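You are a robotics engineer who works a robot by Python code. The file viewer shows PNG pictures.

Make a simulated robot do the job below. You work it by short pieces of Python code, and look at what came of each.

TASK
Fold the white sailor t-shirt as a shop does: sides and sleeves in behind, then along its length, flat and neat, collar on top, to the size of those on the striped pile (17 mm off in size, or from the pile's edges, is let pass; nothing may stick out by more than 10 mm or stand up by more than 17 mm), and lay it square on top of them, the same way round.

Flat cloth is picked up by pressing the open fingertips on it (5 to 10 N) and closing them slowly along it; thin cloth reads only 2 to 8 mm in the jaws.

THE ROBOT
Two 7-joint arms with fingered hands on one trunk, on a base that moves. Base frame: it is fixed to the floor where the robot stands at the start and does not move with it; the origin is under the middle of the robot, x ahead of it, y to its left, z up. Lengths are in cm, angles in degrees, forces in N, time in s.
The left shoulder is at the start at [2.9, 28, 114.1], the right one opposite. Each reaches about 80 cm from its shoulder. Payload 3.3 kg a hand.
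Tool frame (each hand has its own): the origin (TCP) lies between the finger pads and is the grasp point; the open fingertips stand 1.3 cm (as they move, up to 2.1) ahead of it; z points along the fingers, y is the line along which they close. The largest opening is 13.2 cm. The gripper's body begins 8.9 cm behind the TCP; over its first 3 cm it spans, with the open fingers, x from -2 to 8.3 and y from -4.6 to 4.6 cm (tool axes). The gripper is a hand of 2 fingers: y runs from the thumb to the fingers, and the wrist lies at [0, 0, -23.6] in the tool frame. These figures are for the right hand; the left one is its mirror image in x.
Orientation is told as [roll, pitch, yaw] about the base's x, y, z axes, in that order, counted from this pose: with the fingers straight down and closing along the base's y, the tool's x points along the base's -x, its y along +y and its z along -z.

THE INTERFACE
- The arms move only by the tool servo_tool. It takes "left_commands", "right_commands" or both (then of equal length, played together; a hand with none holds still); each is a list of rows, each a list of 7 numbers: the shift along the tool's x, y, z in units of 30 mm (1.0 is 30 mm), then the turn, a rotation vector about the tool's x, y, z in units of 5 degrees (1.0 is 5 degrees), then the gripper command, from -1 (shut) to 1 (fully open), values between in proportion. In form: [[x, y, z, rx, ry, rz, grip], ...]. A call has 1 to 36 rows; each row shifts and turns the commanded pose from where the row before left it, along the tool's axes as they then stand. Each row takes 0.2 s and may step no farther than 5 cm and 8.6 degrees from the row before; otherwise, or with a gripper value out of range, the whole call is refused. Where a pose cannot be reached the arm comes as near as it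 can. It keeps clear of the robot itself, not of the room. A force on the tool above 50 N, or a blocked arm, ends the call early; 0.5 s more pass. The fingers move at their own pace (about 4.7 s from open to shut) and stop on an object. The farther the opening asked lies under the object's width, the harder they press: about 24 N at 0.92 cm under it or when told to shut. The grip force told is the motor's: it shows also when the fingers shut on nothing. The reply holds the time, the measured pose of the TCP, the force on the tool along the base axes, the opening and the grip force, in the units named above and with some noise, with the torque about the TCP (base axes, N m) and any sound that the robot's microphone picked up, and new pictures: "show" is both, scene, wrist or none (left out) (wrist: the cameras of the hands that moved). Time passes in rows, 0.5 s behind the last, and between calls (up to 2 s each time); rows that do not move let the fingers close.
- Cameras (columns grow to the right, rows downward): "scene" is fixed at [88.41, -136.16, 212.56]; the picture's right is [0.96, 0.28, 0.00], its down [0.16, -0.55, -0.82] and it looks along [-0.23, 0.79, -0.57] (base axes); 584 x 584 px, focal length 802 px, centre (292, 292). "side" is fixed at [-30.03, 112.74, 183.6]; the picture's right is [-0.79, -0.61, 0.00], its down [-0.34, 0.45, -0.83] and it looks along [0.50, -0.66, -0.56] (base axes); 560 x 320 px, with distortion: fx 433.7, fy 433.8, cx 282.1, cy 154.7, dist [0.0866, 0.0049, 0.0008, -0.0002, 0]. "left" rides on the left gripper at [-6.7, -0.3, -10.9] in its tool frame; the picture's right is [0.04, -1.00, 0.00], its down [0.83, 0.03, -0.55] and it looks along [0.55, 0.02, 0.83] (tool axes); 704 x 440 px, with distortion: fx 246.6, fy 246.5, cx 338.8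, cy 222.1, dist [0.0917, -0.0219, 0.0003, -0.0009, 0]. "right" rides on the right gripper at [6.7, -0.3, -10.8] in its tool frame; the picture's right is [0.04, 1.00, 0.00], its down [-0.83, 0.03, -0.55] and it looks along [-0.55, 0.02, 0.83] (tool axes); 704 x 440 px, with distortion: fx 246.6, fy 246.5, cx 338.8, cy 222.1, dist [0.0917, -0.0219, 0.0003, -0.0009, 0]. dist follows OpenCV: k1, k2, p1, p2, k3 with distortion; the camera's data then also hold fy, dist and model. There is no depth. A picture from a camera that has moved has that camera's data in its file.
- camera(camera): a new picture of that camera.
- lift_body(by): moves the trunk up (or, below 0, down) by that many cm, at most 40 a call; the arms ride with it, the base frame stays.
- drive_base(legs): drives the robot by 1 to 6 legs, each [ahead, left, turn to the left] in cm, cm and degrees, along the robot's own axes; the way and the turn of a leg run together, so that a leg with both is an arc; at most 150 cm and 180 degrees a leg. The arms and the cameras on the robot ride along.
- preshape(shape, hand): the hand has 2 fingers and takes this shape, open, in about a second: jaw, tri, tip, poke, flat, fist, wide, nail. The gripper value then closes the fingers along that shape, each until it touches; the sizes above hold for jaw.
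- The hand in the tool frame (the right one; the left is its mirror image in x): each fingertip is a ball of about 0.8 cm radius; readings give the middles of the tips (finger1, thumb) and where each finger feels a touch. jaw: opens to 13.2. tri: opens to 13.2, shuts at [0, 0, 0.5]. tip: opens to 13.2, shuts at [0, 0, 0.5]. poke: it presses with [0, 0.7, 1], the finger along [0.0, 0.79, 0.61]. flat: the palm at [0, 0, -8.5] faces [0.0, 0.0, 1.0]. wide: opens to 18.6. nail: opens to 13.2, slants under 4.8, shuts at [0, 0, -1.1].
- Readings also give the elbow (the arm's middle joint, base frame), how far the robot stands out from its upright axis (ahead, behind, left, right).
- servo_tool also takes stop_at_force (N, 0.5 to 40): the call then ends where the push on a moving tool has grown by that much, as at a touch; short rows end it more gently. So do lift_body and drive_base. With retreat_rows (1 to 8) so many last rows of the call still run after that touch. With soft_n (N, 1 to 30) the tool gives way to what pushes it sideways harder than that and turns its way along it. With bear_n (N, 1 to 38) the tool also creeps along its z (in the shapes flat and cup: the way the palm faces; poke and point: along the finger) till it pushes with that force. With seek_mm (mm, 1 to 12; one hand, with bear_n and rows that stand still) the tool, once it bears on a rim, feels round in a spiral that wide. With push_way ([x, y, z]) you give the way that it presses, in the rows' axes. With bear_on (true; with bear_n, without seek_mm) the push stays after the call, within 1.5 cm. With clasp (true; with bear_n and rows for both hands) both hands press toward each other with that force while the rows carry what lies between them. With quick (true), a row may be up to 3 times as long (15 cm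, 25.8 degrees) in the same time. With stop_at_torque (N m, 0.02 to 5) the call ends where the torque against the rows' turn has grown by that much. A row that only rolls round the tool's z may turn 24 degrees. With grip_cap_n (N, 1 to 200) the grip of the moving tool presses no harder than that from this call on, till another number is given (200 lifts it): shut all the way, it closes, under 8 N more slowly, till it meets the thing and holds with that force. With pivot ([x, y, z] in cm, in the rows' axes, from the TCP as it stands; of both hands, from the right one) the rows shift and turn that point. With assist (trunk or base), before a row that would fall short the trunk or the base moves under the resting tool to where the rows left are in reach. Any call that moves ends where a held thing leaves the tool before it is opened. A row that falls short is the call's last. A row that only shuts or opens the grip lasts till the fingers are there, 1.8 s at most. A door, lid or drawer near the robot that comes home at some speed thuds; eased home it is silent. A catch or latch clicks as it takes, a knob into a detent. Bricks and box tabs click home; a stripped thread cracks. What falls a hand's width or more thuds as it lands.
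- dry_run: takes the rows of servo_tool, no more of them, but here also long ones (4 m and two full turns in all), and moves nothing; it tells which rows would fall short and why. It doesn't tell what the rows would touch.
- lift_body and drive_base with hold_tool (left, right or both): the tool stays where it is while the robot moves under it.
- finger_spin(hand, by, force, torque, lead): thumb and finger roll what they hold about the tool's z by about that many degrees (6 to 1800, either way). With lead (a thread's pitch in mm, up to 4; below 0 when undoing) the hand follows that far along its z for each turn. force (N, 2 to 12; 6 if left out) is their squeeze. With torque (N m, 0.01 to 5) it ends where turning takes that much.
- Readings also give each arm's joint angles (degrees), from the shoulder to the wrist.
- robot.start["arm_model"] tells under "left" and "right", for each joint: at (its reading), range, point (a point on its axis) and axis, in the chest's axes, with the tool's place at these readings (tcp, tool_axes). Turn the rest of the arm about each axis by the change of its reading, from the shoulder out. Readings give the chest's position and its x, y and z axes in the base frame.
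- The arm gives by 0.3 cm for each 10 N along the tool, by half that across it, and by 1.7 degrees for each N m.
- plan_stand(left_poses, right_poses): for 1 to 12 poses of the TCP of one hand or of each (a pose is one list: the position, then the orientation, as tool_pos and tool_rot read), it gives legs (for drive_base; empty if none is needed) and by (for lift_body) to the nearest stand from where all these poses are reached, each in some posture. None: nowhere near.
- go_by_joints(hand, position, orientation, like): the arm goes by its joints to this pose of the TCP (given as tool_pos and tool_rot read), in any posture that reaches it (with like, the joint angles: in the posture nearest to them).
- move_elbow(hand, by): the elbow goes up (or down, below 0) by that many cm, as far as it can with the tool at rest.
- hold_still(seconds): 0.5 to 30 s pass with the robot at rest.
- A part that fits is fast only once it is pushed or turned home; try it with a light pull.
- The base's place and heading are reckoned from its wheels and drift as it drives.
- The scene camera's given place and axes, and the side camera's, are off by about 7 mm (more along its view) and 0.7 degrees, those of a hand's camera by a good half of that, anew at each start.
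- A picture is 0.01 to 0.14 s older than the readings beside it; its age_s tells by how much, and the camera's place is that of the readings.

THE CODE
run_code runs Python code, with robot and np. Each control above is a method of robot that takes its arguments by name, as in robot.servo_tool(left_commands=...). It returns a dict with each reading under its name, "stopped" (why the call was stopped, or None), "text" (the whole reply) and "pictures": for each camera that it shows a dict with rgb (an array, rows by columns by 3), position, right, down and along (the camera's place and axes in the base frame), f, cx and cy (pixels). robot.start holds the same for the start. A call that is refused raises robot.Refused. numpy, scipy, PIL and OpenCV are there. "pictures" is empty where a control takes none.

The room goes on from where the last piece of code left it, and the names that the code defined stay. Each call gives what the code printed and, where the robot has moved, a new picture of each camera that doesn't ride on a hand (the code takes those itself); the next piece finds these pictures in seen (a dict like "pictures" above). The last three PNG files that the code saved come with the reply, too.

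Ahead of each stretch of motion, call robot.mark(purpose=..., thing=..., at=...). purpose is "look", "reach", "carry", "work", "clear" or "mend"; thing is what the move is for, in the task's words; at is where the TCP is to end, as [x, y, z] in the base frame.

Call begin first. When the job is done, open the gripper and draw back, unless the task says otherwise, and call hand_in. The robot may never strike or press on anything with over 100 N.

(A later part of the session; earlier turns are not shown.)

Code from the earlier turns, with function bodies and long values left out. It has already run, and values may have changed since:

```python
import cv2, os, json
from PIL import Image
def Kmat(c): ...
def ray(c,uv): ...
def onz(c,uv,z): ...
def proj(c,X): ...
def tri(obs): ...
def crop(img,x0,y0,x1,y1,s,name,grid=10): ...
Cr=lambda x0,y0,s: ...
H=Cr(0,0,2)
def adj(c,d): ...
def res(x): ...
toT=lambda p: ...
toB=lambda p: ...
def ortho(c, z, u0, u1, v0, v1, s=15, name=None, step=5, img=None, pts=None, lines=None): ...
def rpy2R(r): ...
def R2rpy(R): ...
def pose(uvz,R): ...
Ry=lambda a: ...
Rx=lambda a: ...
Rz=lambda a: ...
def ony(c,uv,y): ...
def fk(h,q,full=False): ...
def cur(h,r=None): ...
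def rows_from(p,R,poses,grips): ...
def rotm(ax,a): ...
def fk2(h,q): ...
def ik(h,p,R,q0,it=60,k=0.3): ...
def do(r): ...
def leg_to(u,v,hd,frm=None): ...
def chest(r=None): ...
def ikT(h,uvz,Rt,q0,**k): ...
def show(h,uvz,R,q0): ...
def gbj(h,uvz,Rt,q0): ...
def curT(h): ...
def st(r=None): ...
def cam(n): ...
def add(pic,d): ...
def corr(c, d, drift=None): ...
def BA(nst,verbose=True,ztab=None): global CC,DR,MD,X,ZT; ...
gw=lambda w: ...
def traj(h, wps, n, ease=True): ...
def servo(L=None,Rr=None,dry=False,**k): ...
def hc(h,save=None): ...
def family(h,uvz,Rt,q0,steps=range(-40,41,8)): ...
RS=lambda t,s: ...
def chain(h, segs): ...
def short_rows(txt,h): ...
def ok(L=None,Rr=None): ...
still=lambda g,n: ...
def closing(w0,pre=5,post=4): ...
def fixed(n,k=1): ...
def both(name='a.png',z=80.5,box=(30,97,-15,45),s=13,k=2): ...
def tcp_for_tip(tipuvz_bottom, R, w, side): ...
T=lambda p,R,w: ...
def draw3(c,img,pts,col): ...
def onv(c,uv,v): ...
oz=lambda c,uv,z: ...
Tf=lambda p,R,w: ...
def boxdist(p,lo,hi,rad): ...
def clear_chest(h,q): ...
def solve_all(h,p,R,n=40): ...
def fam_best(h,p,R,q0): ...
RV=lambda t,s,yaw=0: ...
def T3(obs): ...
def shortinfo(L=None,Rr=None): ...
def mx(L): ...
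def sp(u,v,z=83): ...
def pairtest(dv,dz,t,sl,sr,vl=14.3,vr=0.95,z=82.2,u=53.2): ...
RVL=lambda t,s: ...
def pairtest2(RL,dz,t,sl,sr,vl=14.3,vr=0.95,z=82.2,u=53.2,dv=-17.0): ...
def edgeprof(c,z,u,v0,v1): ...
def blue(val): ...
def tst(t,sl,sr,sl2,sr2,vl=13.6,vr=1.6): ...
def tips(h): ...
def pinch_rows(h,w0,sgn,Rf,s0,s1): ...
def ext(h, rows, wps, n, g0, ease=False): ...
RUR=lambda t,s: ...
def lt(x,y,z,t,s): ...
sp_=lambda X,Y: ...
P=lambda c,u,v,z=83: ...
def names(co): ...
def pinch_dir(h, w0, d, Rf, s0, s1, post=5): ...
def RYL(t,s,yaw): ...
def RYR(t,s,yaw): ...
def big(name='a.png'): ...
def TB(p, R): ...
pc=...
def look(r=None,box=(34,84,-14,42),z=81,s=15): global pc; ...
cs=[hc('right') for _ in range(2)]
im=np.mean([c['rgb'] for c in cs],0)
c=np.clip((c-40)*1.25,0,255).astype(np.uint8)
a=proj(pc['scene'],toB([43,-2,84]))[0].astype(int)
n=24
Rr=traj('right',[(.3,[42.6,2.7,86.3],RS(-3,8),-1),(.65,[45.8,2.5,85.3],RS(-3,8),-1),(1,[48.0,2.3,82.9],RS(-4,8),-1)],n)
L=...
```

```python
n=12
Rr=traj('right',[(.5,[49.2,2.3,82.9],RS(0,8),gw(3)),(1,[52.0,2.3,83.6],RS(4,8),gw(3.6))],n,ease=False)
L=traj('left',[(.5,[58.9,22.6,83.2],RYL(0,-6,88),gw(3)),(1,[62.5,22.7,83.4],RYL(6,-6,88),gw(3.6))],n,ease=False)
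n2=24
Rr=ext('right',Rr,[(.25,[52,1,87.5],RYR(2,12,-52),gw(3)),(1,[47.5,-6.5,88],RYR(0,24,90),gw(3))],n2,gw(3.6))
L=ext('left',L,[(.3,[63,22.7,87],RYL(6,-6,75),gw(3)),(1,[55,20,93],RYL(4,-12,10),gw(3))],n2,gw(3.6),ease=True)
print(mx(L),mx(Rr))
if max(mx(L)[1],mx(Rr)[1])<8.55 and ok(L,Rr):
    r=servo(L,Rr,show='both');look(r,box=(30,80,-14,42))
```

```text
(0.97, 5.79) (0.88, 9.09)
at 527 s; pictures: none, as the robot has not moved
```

```python
n=12
Rr=traj('right',[(.5,[49.2,2.3,82.9],RS(0,8),gw(3)),(1,[52.0,2.3,83.6],RS(4,8),gw(3.6))],n,ease=False)
L=traj('left',[(.5,[58.9,22.6,83.2],RYL(0,-6,88),gw(3)),(1,[62.5,22.7,83.4],RYL(6,-6,88),gw(3.6))],n,ease=False)
n2=24
Rr=ext('right',Rr,[(.25,[52,1,87.5],RYR(2,12,-48),gw(3)),(1,[47.5,-6.5,88],RYR(0,24,78),gw(3))],n2,gw(3.6))
L=ext('left',L,[(.3,[63,22.7,87],RYL(6,-6,75),gw(3)),(1,[55,20,93],RYL(4,-12,10),gw(3))],n2,gw(3.6),ease=True)
print(mx(L),mx(Rr))
if max(mx(L)[1],mx(Rr)[1])<8.55 and ok(L,Rr):
    r=servo(L,Rr,show='both');look(r,box=(30,80,-14,42))
```

```text
(0.97, 5.79) (0.88, 7.13)
t 534.7 stopped None
left [55.   20.05 93.08] z-axis [ 0.07 -0.2  -0.98] y [ 0.18 -0.96  0.21] F [-0.37 -2.88  2.2 ] w 2.85 gf 0.1 q [86.6, 12.1, -119.7, 93.7, -47.4, -7.4, 90.1] tips [[-0.07, 2.31, 0.59], [0.07, -2.28, 0.48]]
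right [47.41 -6.6  88.04] z-axis [ 0.    0.41 -0.91] y [-0.98  0.19  0.08] F [-0.14 -0.18  0.  ] w 2.97 gf 0.1 q [74.7, 41.0, -123.5, 105.9, -28.5, -9.5, -23.5] tips [[-0.05, 2.3, 0.51], [0.03, -2.38, 0.48]]
at 535 s; pictures: scene, side, a.png, b.png, c.png
```

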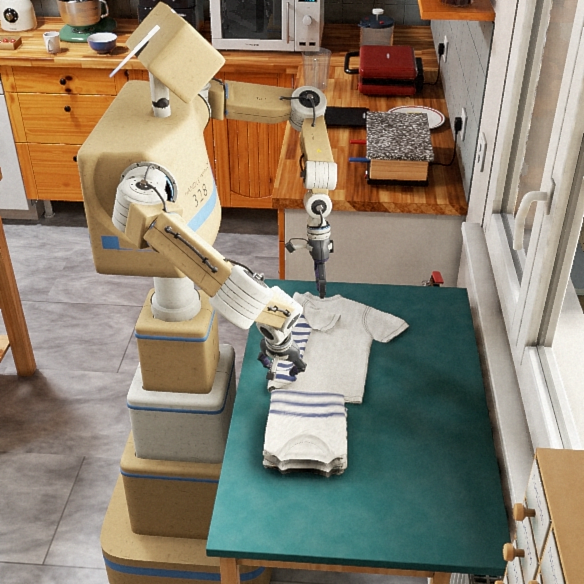

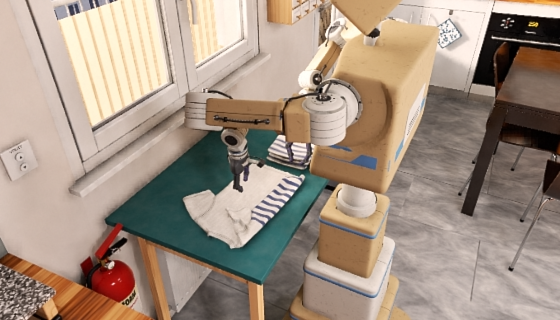

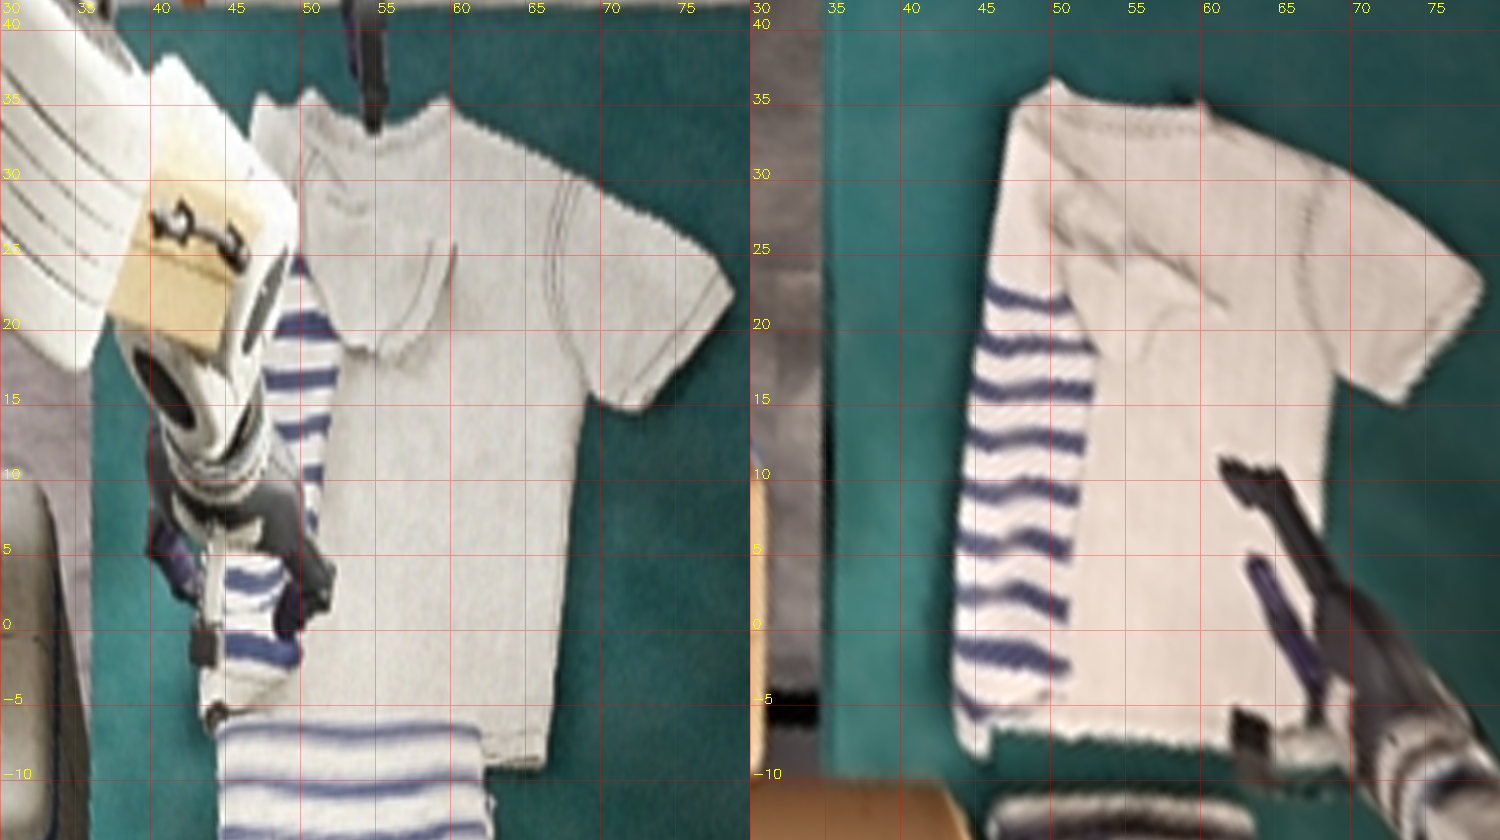

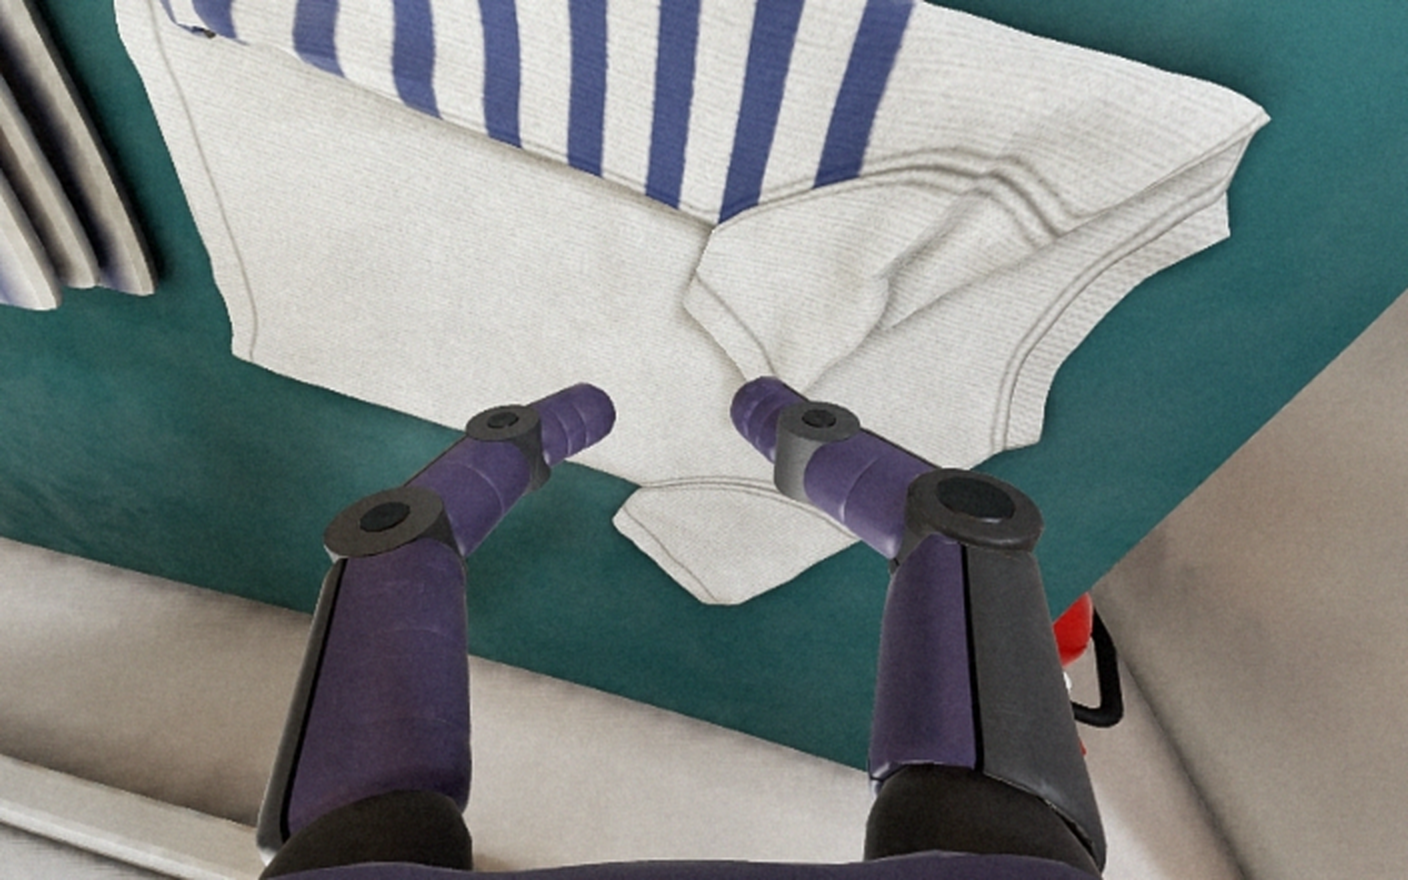

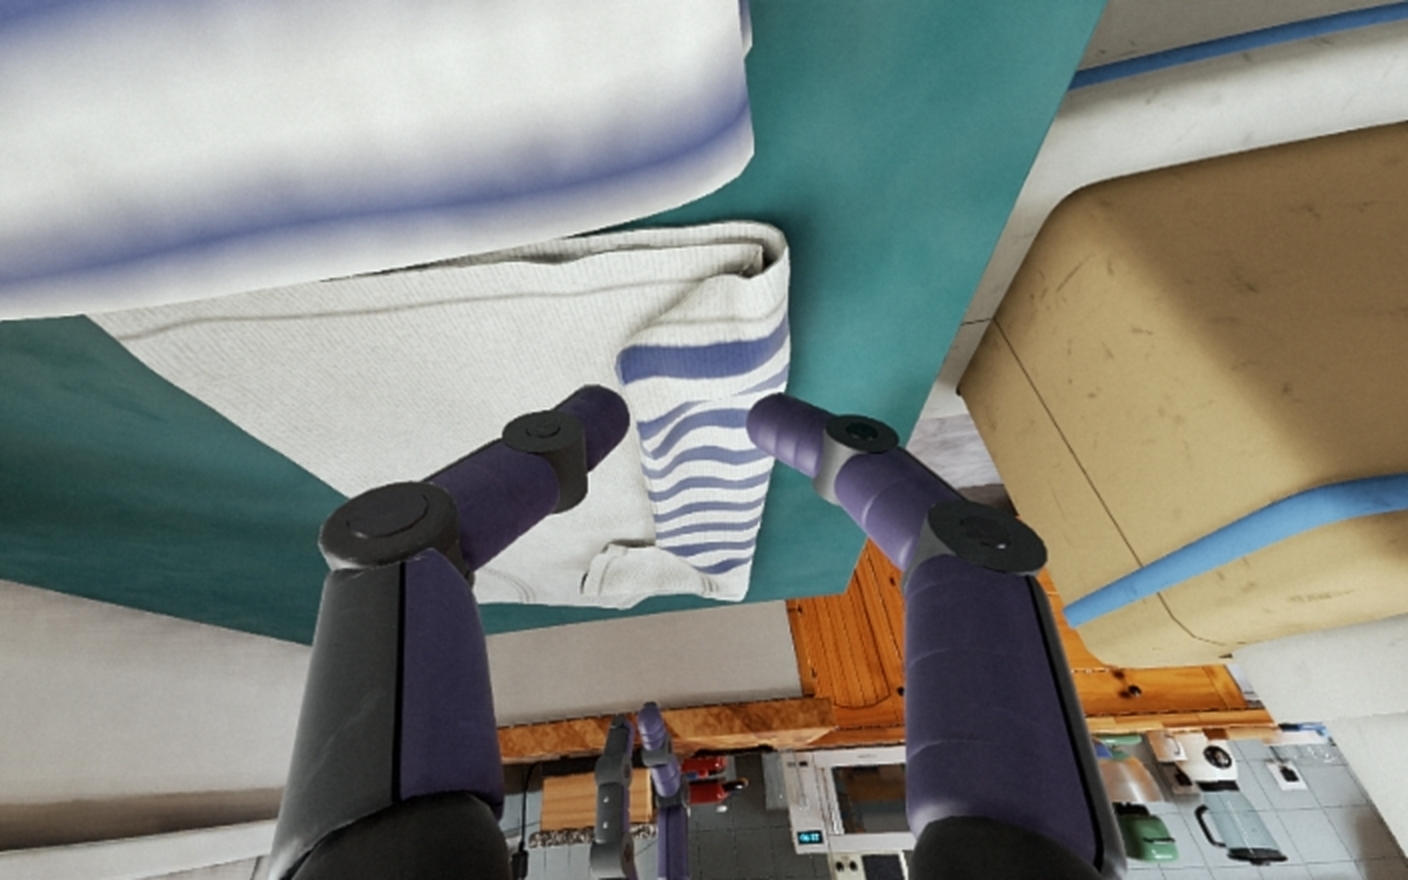

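```python
cs=[hc('right') for _ in range(3)];im=np.mean([c['rgb'] for c in cs],0)
c=im[95:245,270:420];c=np.clip((c-50)*1.3,0,255).astype(np.uint8)
Image.fromarray(cv2.resize(c,(1200,1200),interpolation=cv2.INTER_CUBIC)).save('b.png')
cl,cr=pc['left'],pc['right']
c=cl['rgb'][0:70,50:200];c=np.clip((c.astype(float)-50)*1.3,0,255).astype(np.uint8)
Image.fromarray(cv2.resize(c,(1200,560),interpolation=cv2.INTER_CUBIC)).save('c.png')
ims=[np.hstack([ortho(pc[k],z,41,54,-10,5,24) for k in('right','left','scene','side')]) for z in(81.5,82.5,83.5)]
Image.fromarray(np.vstack(ims)).save('a.png')
```

```text
at 535 s; pictures: b.png, c.png, a.png
```

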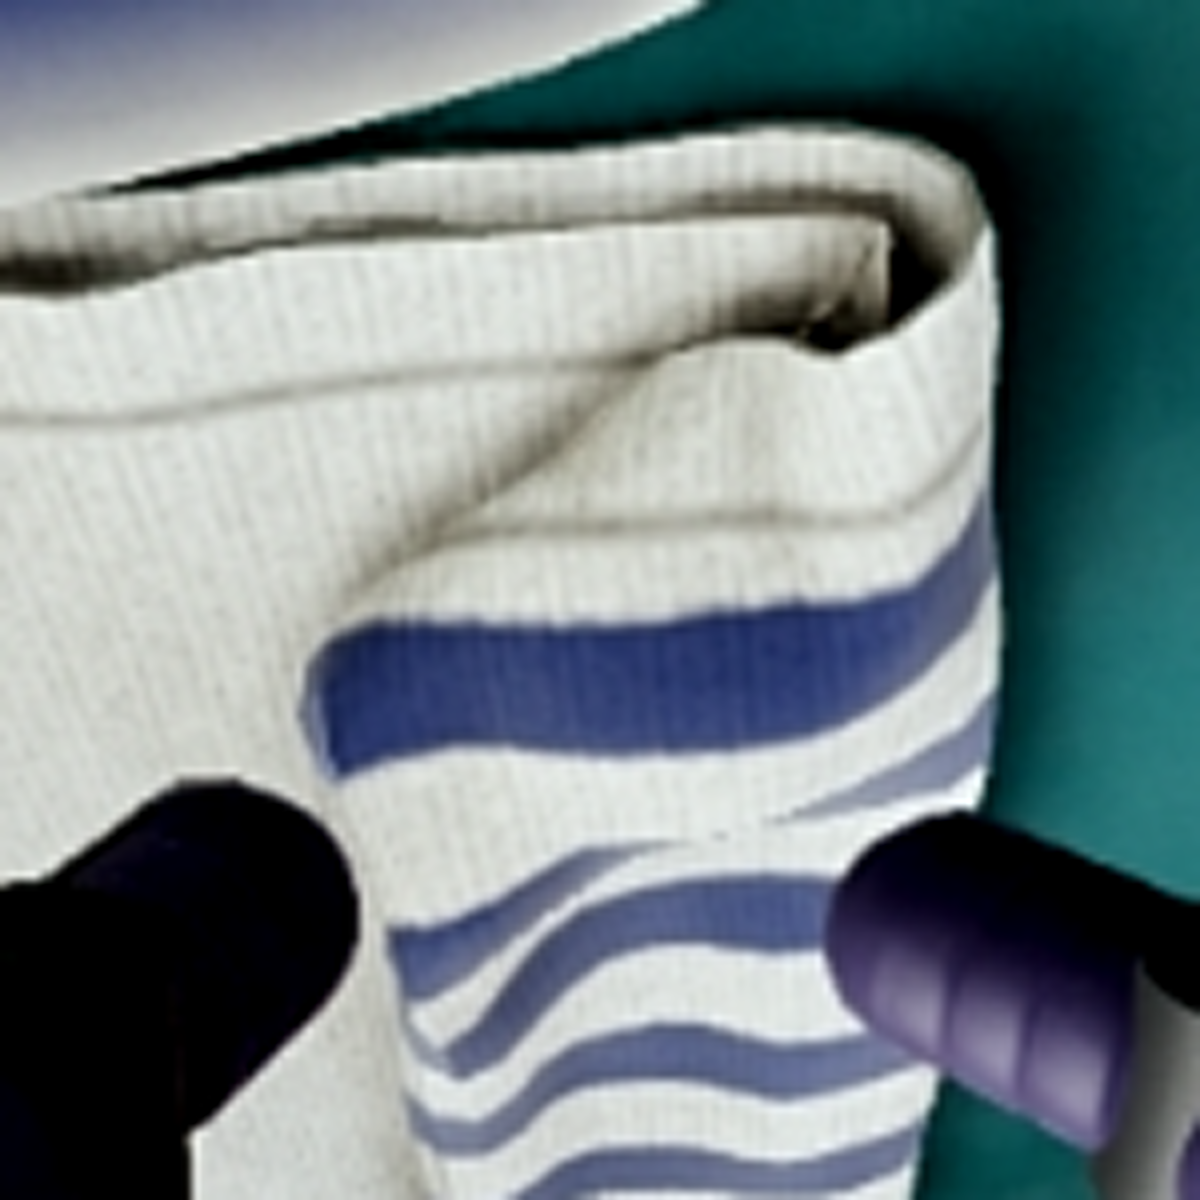

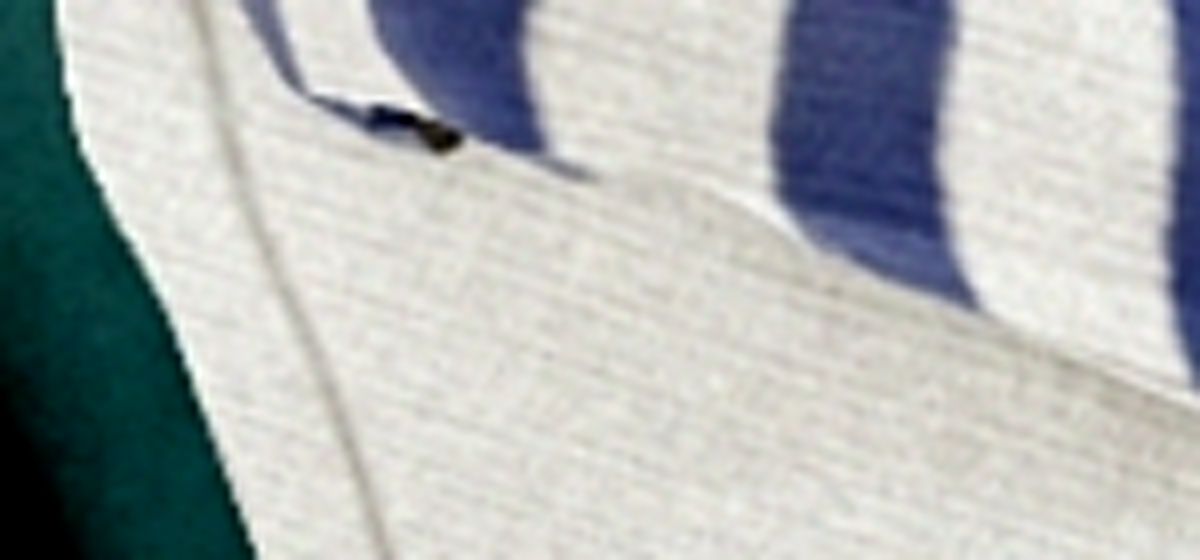

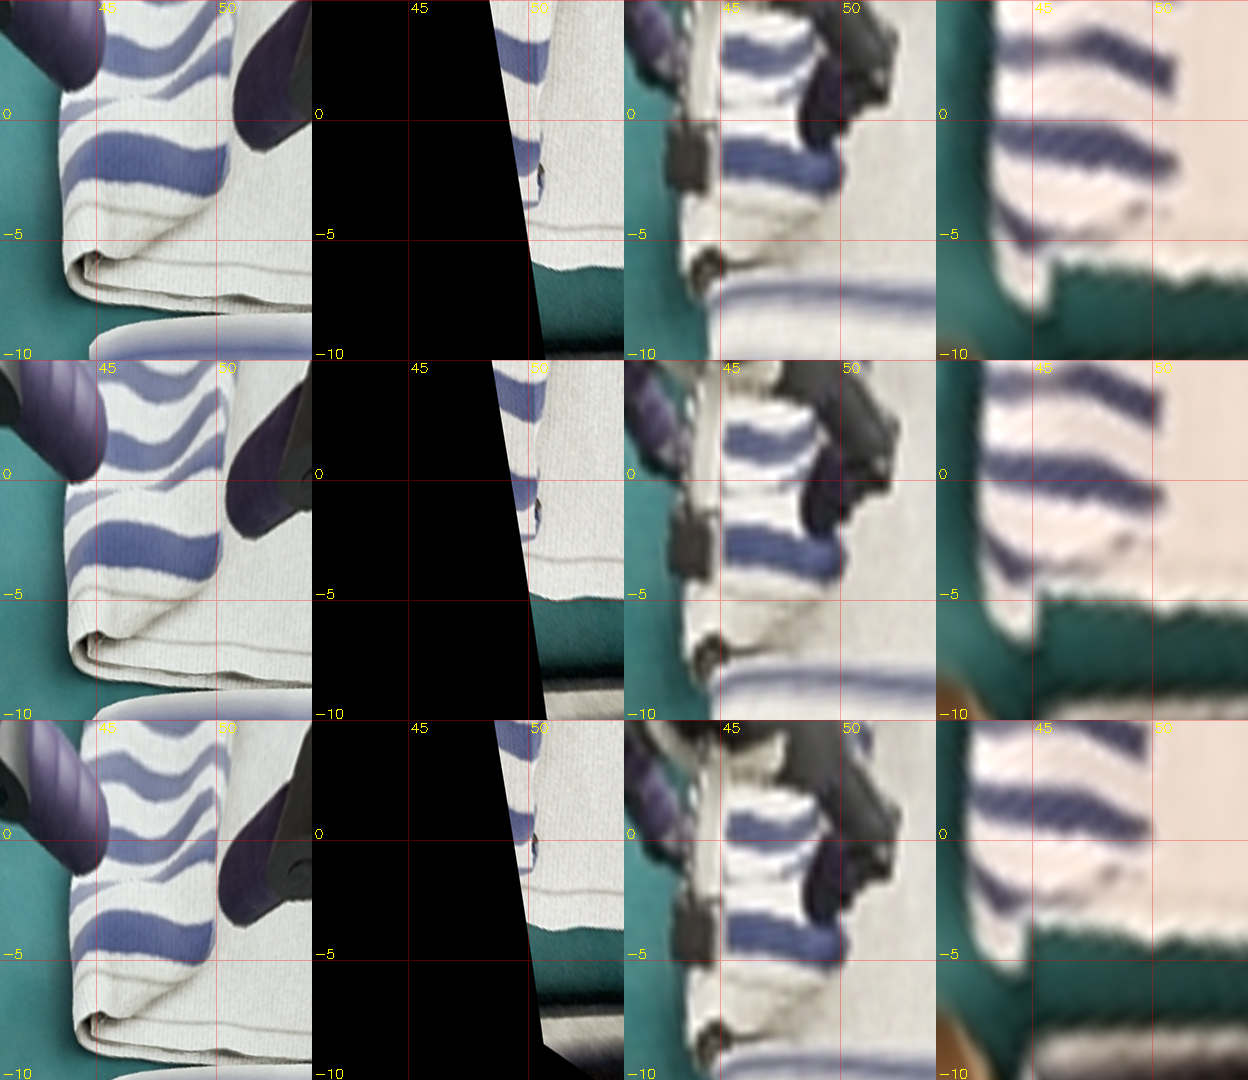

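```python
robot.mark(purpose='mend',thing='hem corner of the white sailor t-shirt',at=list(map(float,toB([50,1,82]))))
w=2.9;Rg=RYR(3,12,86)
Rr=traj('right',[(.65,tcp_for_tip([48.5,.4,84],Rg,w,1),Rg,gw(w)),(1,tcp_for_tip([48.5,.9,80.8],Rg,w,1),Rg,gw(w))],12)+still(gw(w),1)
if ok(None,Rr):
    r=servo(None,Rr)
    r=servo(None,still(gw(w),6),bear_n=4,show='wrist');print(tips('right'))
    Image.fromarray(r['pictures']['right']['rgb']).resize((1408,880),Image.LANCZOS).save('b.png')
```

```text
t 537.9 stopped None
left [55.   20.13 93.07] z-axis [ 0.07 -0.21 -0.98] y [ 0.18 -0.96  0.21] F [-0.59 -2.43  2.3 ] w 2.85 gf 0.1 q [86.6, 12.1, -119.7, 93.7, -47.4, -7.5, 90.1] tips [[-0.07, 2.31, 0.59], [0.07, -2.28, 0.48]]
right [50.79  0.68 82.16] z-axis [ 0.05  0.21 -0.98] y [-1.    0.08 -0.04] F [-0.12 -0.08 -0.3 ] w 2.88 gf 0.0 q [69.3, 13.7, -122.8, 84.6, -37.9, -15.7, -18.0] tips [[-0.05, 2.3, 0.51], [0.01, -2.4, 0.49]]
t 539.4 stopped None
left [54.99 20.13 93.08] z-axis [ 0.07 -0.21 -0.98] y [ 0.18 -0.96  0.21] F [-0.59 -2.94  2.3 ] w 2.85 gf 0.0 q [86.6, 12.1, -119.7, 93.7, -47.4, -7.4, 90.1] tips [[-0.07, 2.31, 0.59], [0.07, -2.28, 0.48]]
right [50.8   0.8  81.74] z-axis [ 0.05  0.21 -0.98] y [-1.    0.08 -0.03] F [-0.76 -1.27  3.6 ] w 2.94 gf 0.0 q [68.6, 13.1, -122.8, 83.3, -37.5, -15.3, -18.5] tips [[-0.05, 2.15, 0.53], [0.01, -2.4, 0.49]]
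left_mean force [-0.03, -2.92, 2.18]
right_mean force [-0.04, -0.36, 0.98]
[array([48.69,  1.14, 81.16]), array([53.22,  0.7 , 81.34])]
at 539 s; pictures: scene, side, b.png
```

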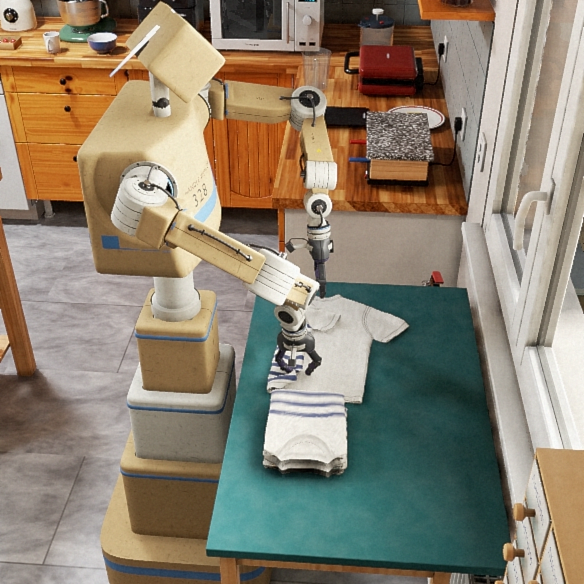

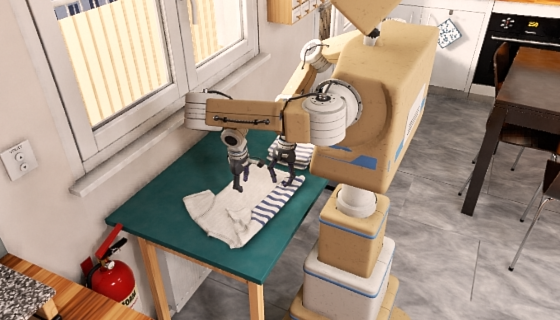

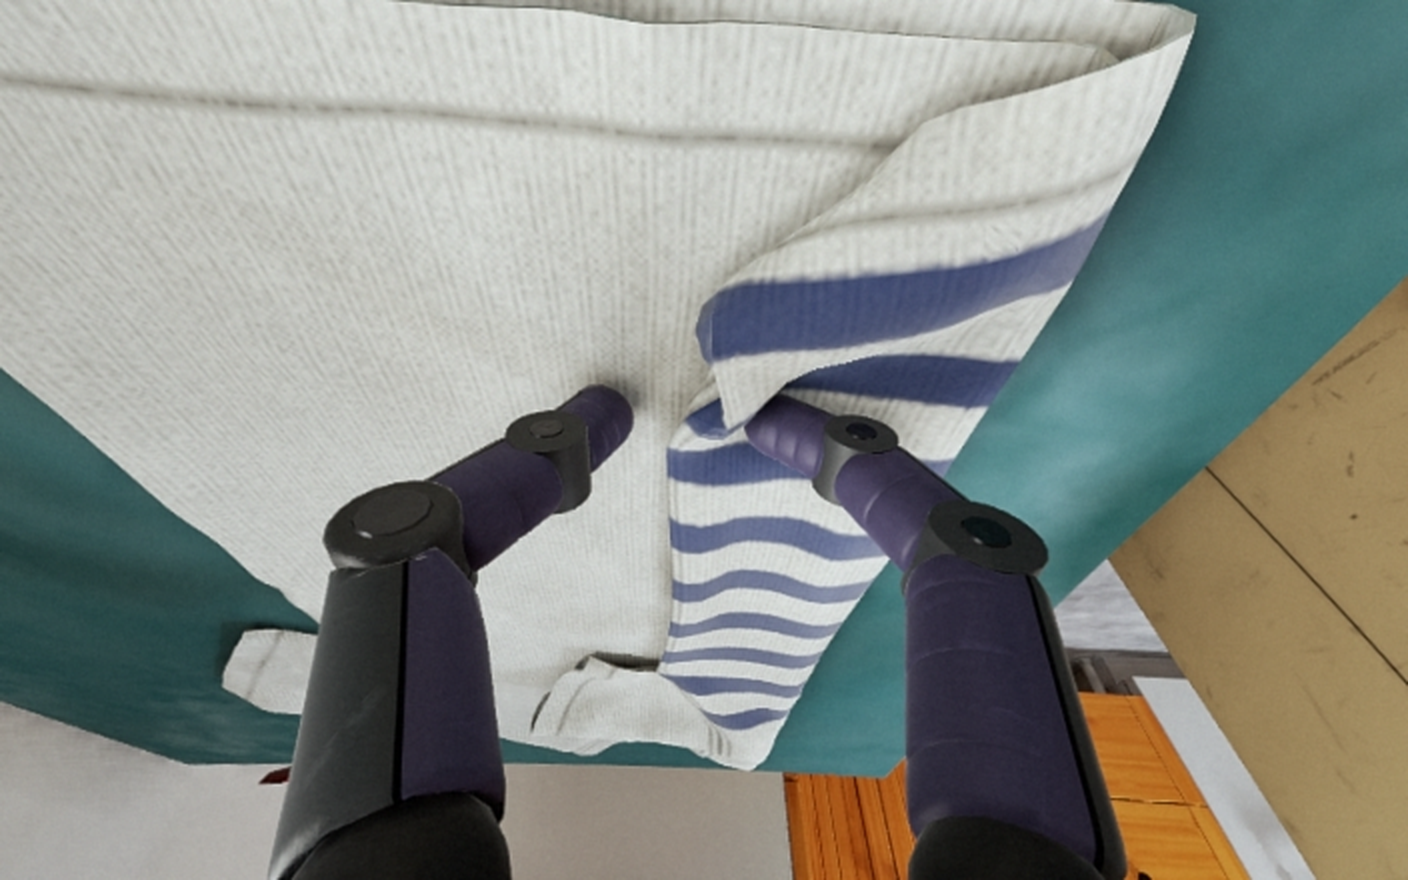

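```python
p,_=curT('right')
Rr=traj('right',[(1,p+[-.05,0,.17],RYR(7.5,12,86),gw(w))],2)
r=servo(None,Rr);print(tips('right'))
Rr=pinch_dir('right',w,[-1,.08,0],lambda t:RYR(t,12,86),7.5,13)
if ok(None,Rr):
    ta=r['t'];r=servo(None,Rr,bear_n=4);print(r['t']-ta,len(Rr),tips('right'))
    if r['right_width']<1.8 and r['t']-ta>2.5:
        Rr=traj('right',[(.5,[49,1,84.6],RYR(6,14,86),-1),(1,[46.2,1.3,86.8],RYR(-4,16,86),-1)],11)+still(-1,2)
        if ok(None,Rr):
            r=servo(None,Rr,show='both');look(r,box=(36,66,-14,20),s=24)
```

```text
t 540.3 stopped None
left [54.99 20.13 93.08] z-axis [ 0.07 -0.21 -0.98] y [ 0.18 -0.96  0.21] F [-0.67 -2.82  2.1 ] w 2.85 gf 0.1 q [86.6, 12.1, -119.7, 93.6, -47.4, -7.4, 90.1] tips [[-0.07, 2.31, 0.59], [0.07, -2.28, 0.48]]
right [50.74  0.78 81.95] z-axis [ 0.13  0.21 -0.97] y [-0.99  0.09 -0.11] F [-1.08 -0.29  5.2 ] w 2.79 gf 0.1 q [68.2, 14.4, -123.6, 87.9, -35.2, -23.0, -18.1] tips [[-0.05, 2.15, 0.53], [0.01, -2.4, 0.49]]
[array([48.68,  1.14, 81.21]), array([53.17,  0.66, 81.74])]
t 543.8 stopped None
left [55.   20.13 93.07] z-axis [ 0.07 -0.21 -0.98] y [ 0.18 -0.96  0.21] F [-0.92 -3.08  2.1 ] w 2.85 gf 0.1 q [86.6, 12.1, -119.7, 93.7, -47.4, -7.4, 90.1] tips [[-0.07, 2.31, 0.59], [0.07, -2.28, 0.48]]
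right [50.13  0.95 81.48] z-axis [ 0.23  0.2  -0.95] y [-0.97  0.12 -0.2 ] F [ 0.43 -0.39  3.9 ] w 0.84 gf 23.9 q [65.9, 15.0, -125.0, 91.8, -31.2, -33.3, -18.0] tips [[-0.01, 0.58, 0.2], [-0.02, -0.79, 0.33]]
left_mean force [-0.03, -3.07, 2.23]
right_mean force [0.61, -0.31, 3.7]
3.5 15 [array([49.61,  1.07, 81.17]), array([50.97,  0.94, 81.33])]
t 546.6 stopped None
left [55.   20.12 93.07] z-axis [ 0.07 -0.21 -0.98] y [ 0.18 -0.96  0.21] F [-0.57 -2.84  2.5 ] w 2.85 gf 0.2 q [86.6, 12.1, -119.7, 93.7, -47.4, -7.5, 90.1] tips [[-0.07, 2.31, 0.59], [0.07, -2.28, 0.48]]
right [46.2   1.32 86.66] z-axis [-0.07  0.27 -0.96] y [-1.    0.05  0.08] F [ 0.14  0.18 -0.3 ] w 0.81 gf 24.0 q [73.1, 19.2, -119.1, 98.1, -42.6, -13.0, -13.7] tips [[-0.01, 0.58, 0.2], [-0.02, -0.79, 0.33]]
left_mean force [0.13, -2.98, 2.29]
right_mean force [0.1, -0.05, -0.2]
at 547 s; pictures: scene, side, a.png, b.png, c.png
```

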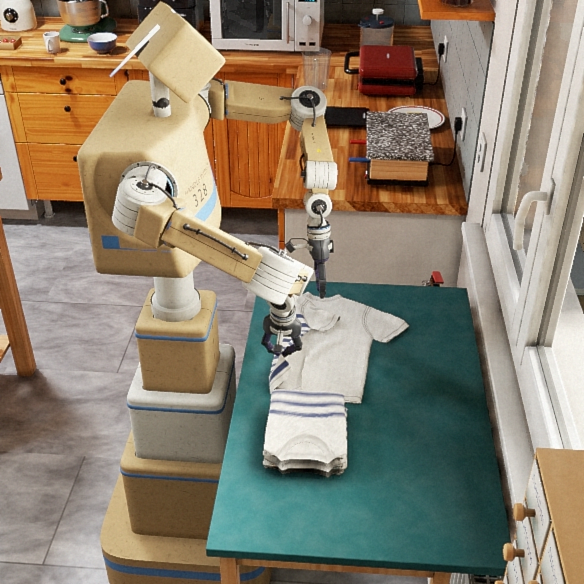

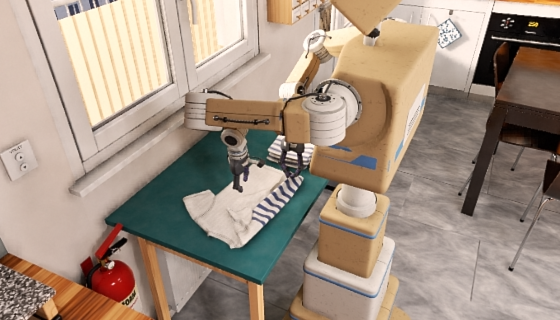

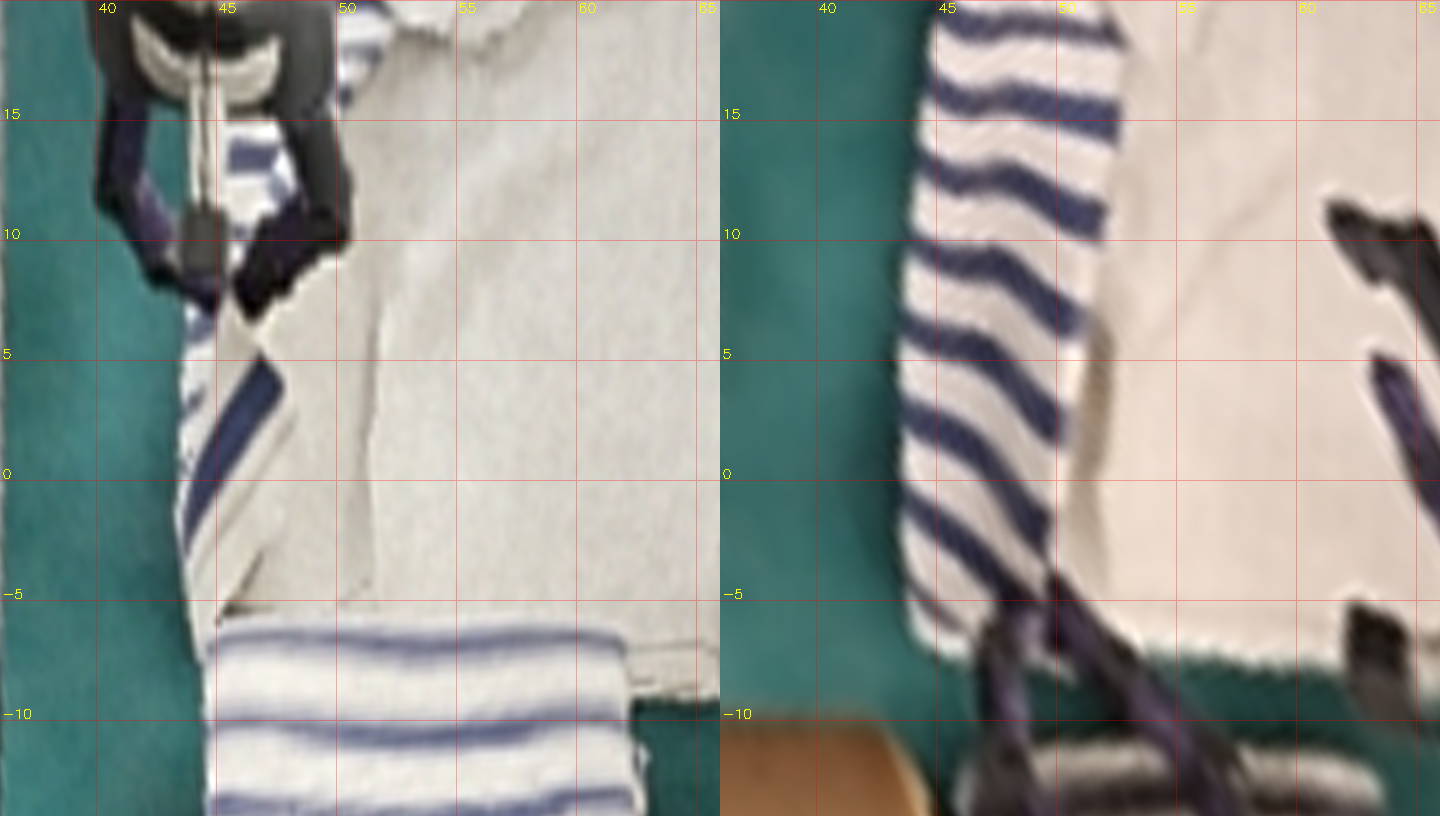

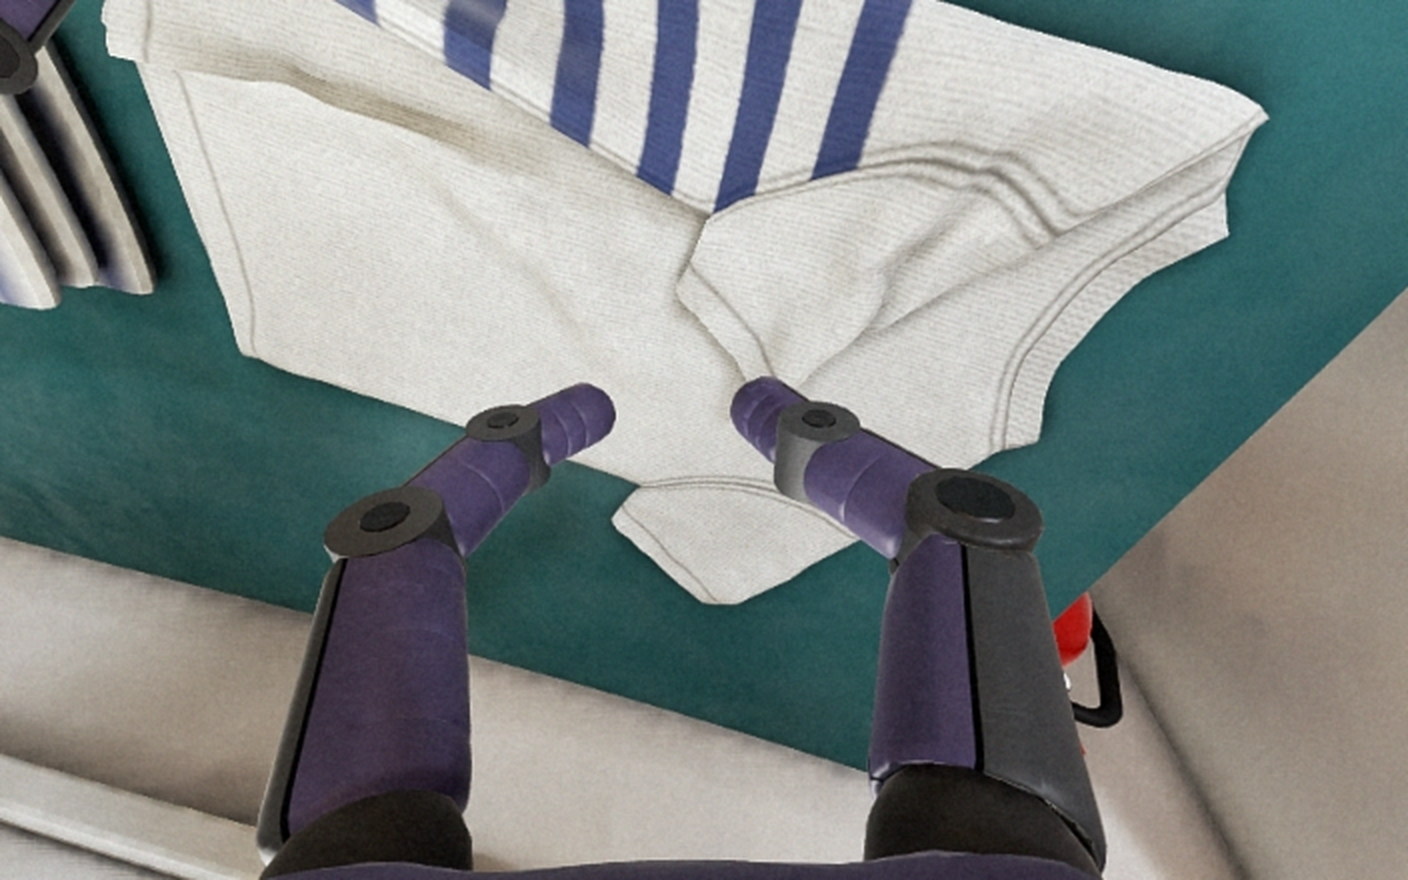

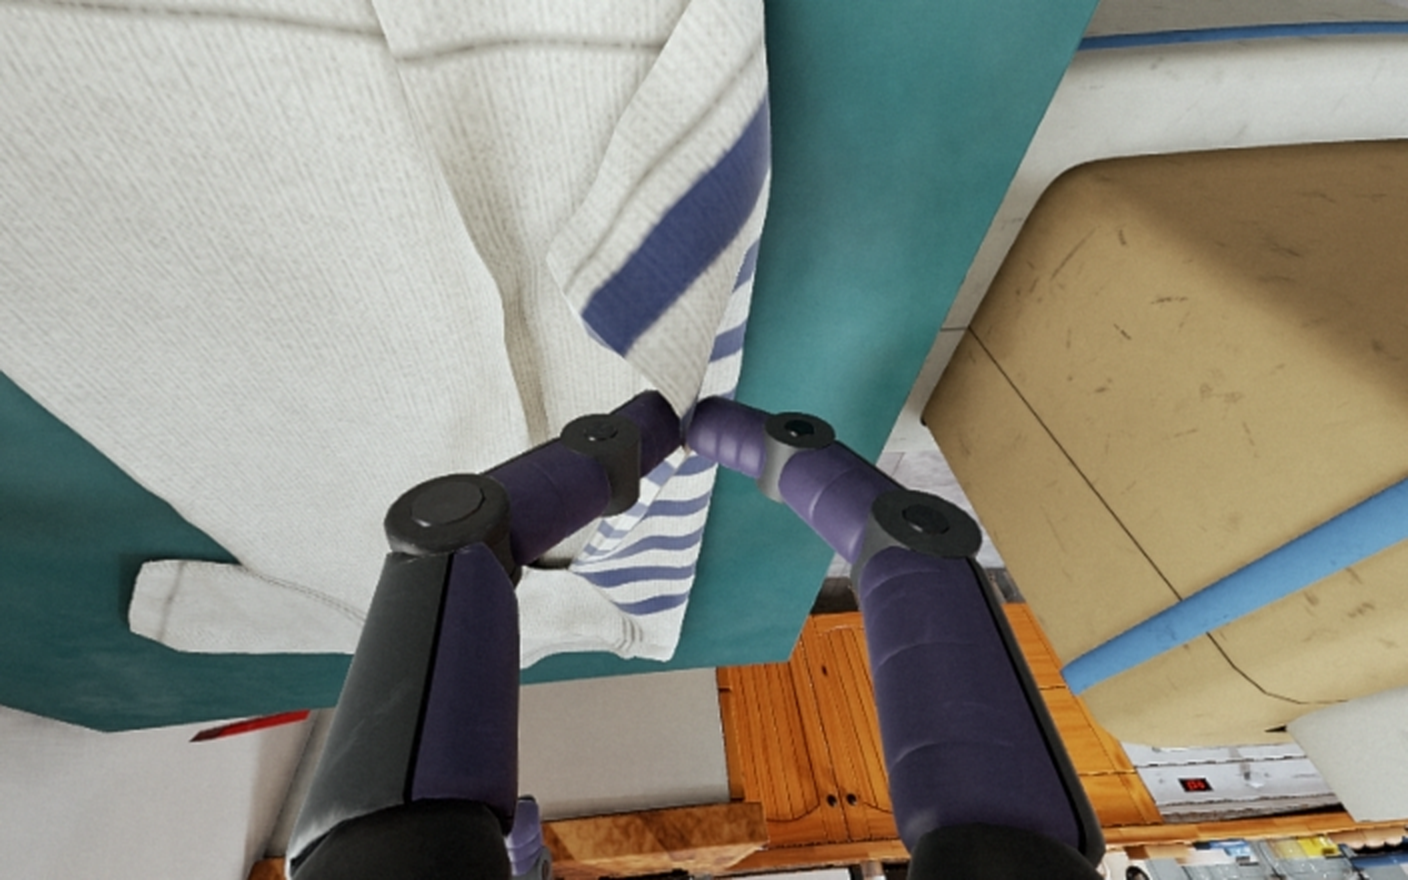

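```python
cr=pc['right'];sc_=pc['scene']
def px(c,uvz): return proj(c,toB(uvz))[0]
for n_,a,b in[('corner',[48.3,2.7,81],(549,255)),('stripe lo',[47.8,3.7,81],(582,315)),('stripe hi',[46.8,5.4,81],(625,357))]:
    print(n_,T3([(sc_,px(sc_,a)),(cr,H(*b))]))
c=cr['rgb'][0:235,200:400];c=np.clip((c.astype(float)-50)*1.3,0,255).astype(np.uint8)
Image.fromarray(cv2.resize(c,(1000,1175),interpolation=cv2.INTER_CUBIC)).save('b.png')
```

```text
corner (array([48.79, -3.18, 86.06]), [0.04, 0.04])
stripe lo (array([48.35, -1.65, 85.67]), [0.15, 0.15])
stripe hi (array([47.47, -1.18, 86.62]), [0.13, 0.13])
at 547 s; pictures: b.png
```

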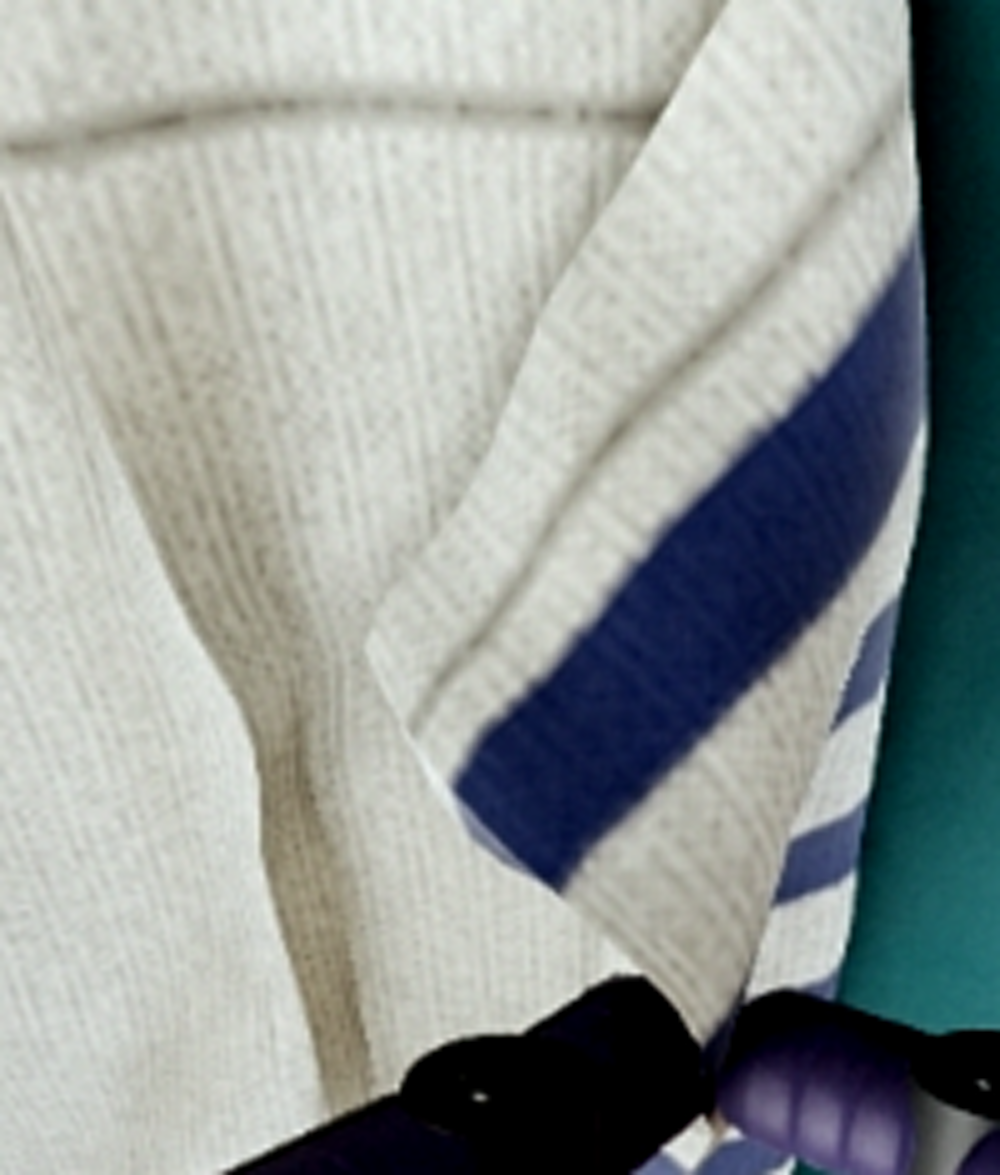

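```python
for s_ in(-10,-5,0):
    Rr=traj('right',[(.55,[48.4,.6,85],RYR(-8,(16+s_)/2-2,86),-1),(1,[49.6,.1,82.5],RYR(-10,s_,86),-1)],14)
    Rr=ext('right',Rr,[(.6,[50.6,.1,82.8],RYR(-6,s_,86),gw(2.6)),(1,[51.2,.1,85.5],RYR(-3,s_+4,86),gw(3))],11,-1)
    Rr=ext('right',Rr,[(1,[51.5,-3,87],RYR(0,12,86),gw(3))],6,gw(3))
    if ok(None,Rr):
        print(s_);r=servo(None,Rr,show='both');look(r,box=(36,66,-14,20),s=24);break
```

```text
-10
t 553.4 stopped None
left [55.   20.07 93.08] z-axis [ 0.07 -0.2  -0.98] y [ 0.18 -0.96  0.21] F [-0.41 -3.08  2.3 ] w 2.85 gf 0.0 q [86.7, 12.2, -119.7, 93.8, -47.4, -7.5, 90.2] tips [[-0.07, 2.31, 0.59], [0.07, -2.28, 0.48]]
right [51.48 -3.08 86.98] z-axis [-0.    0.21 -0.98] y [-1.    0.06  0.02] F [-0.06  0.22  0.1 ] w 2.82 gf 0.1 q [75.6, 22.5, -118.3, 92.9, -45.2, -10.4, -19.4] tips [[-0.04, 2.26, 0.56], [0.02, -2.32, 0.47]]
at 553 s; pictures: scene, side, a.png, b.png, c.png
```

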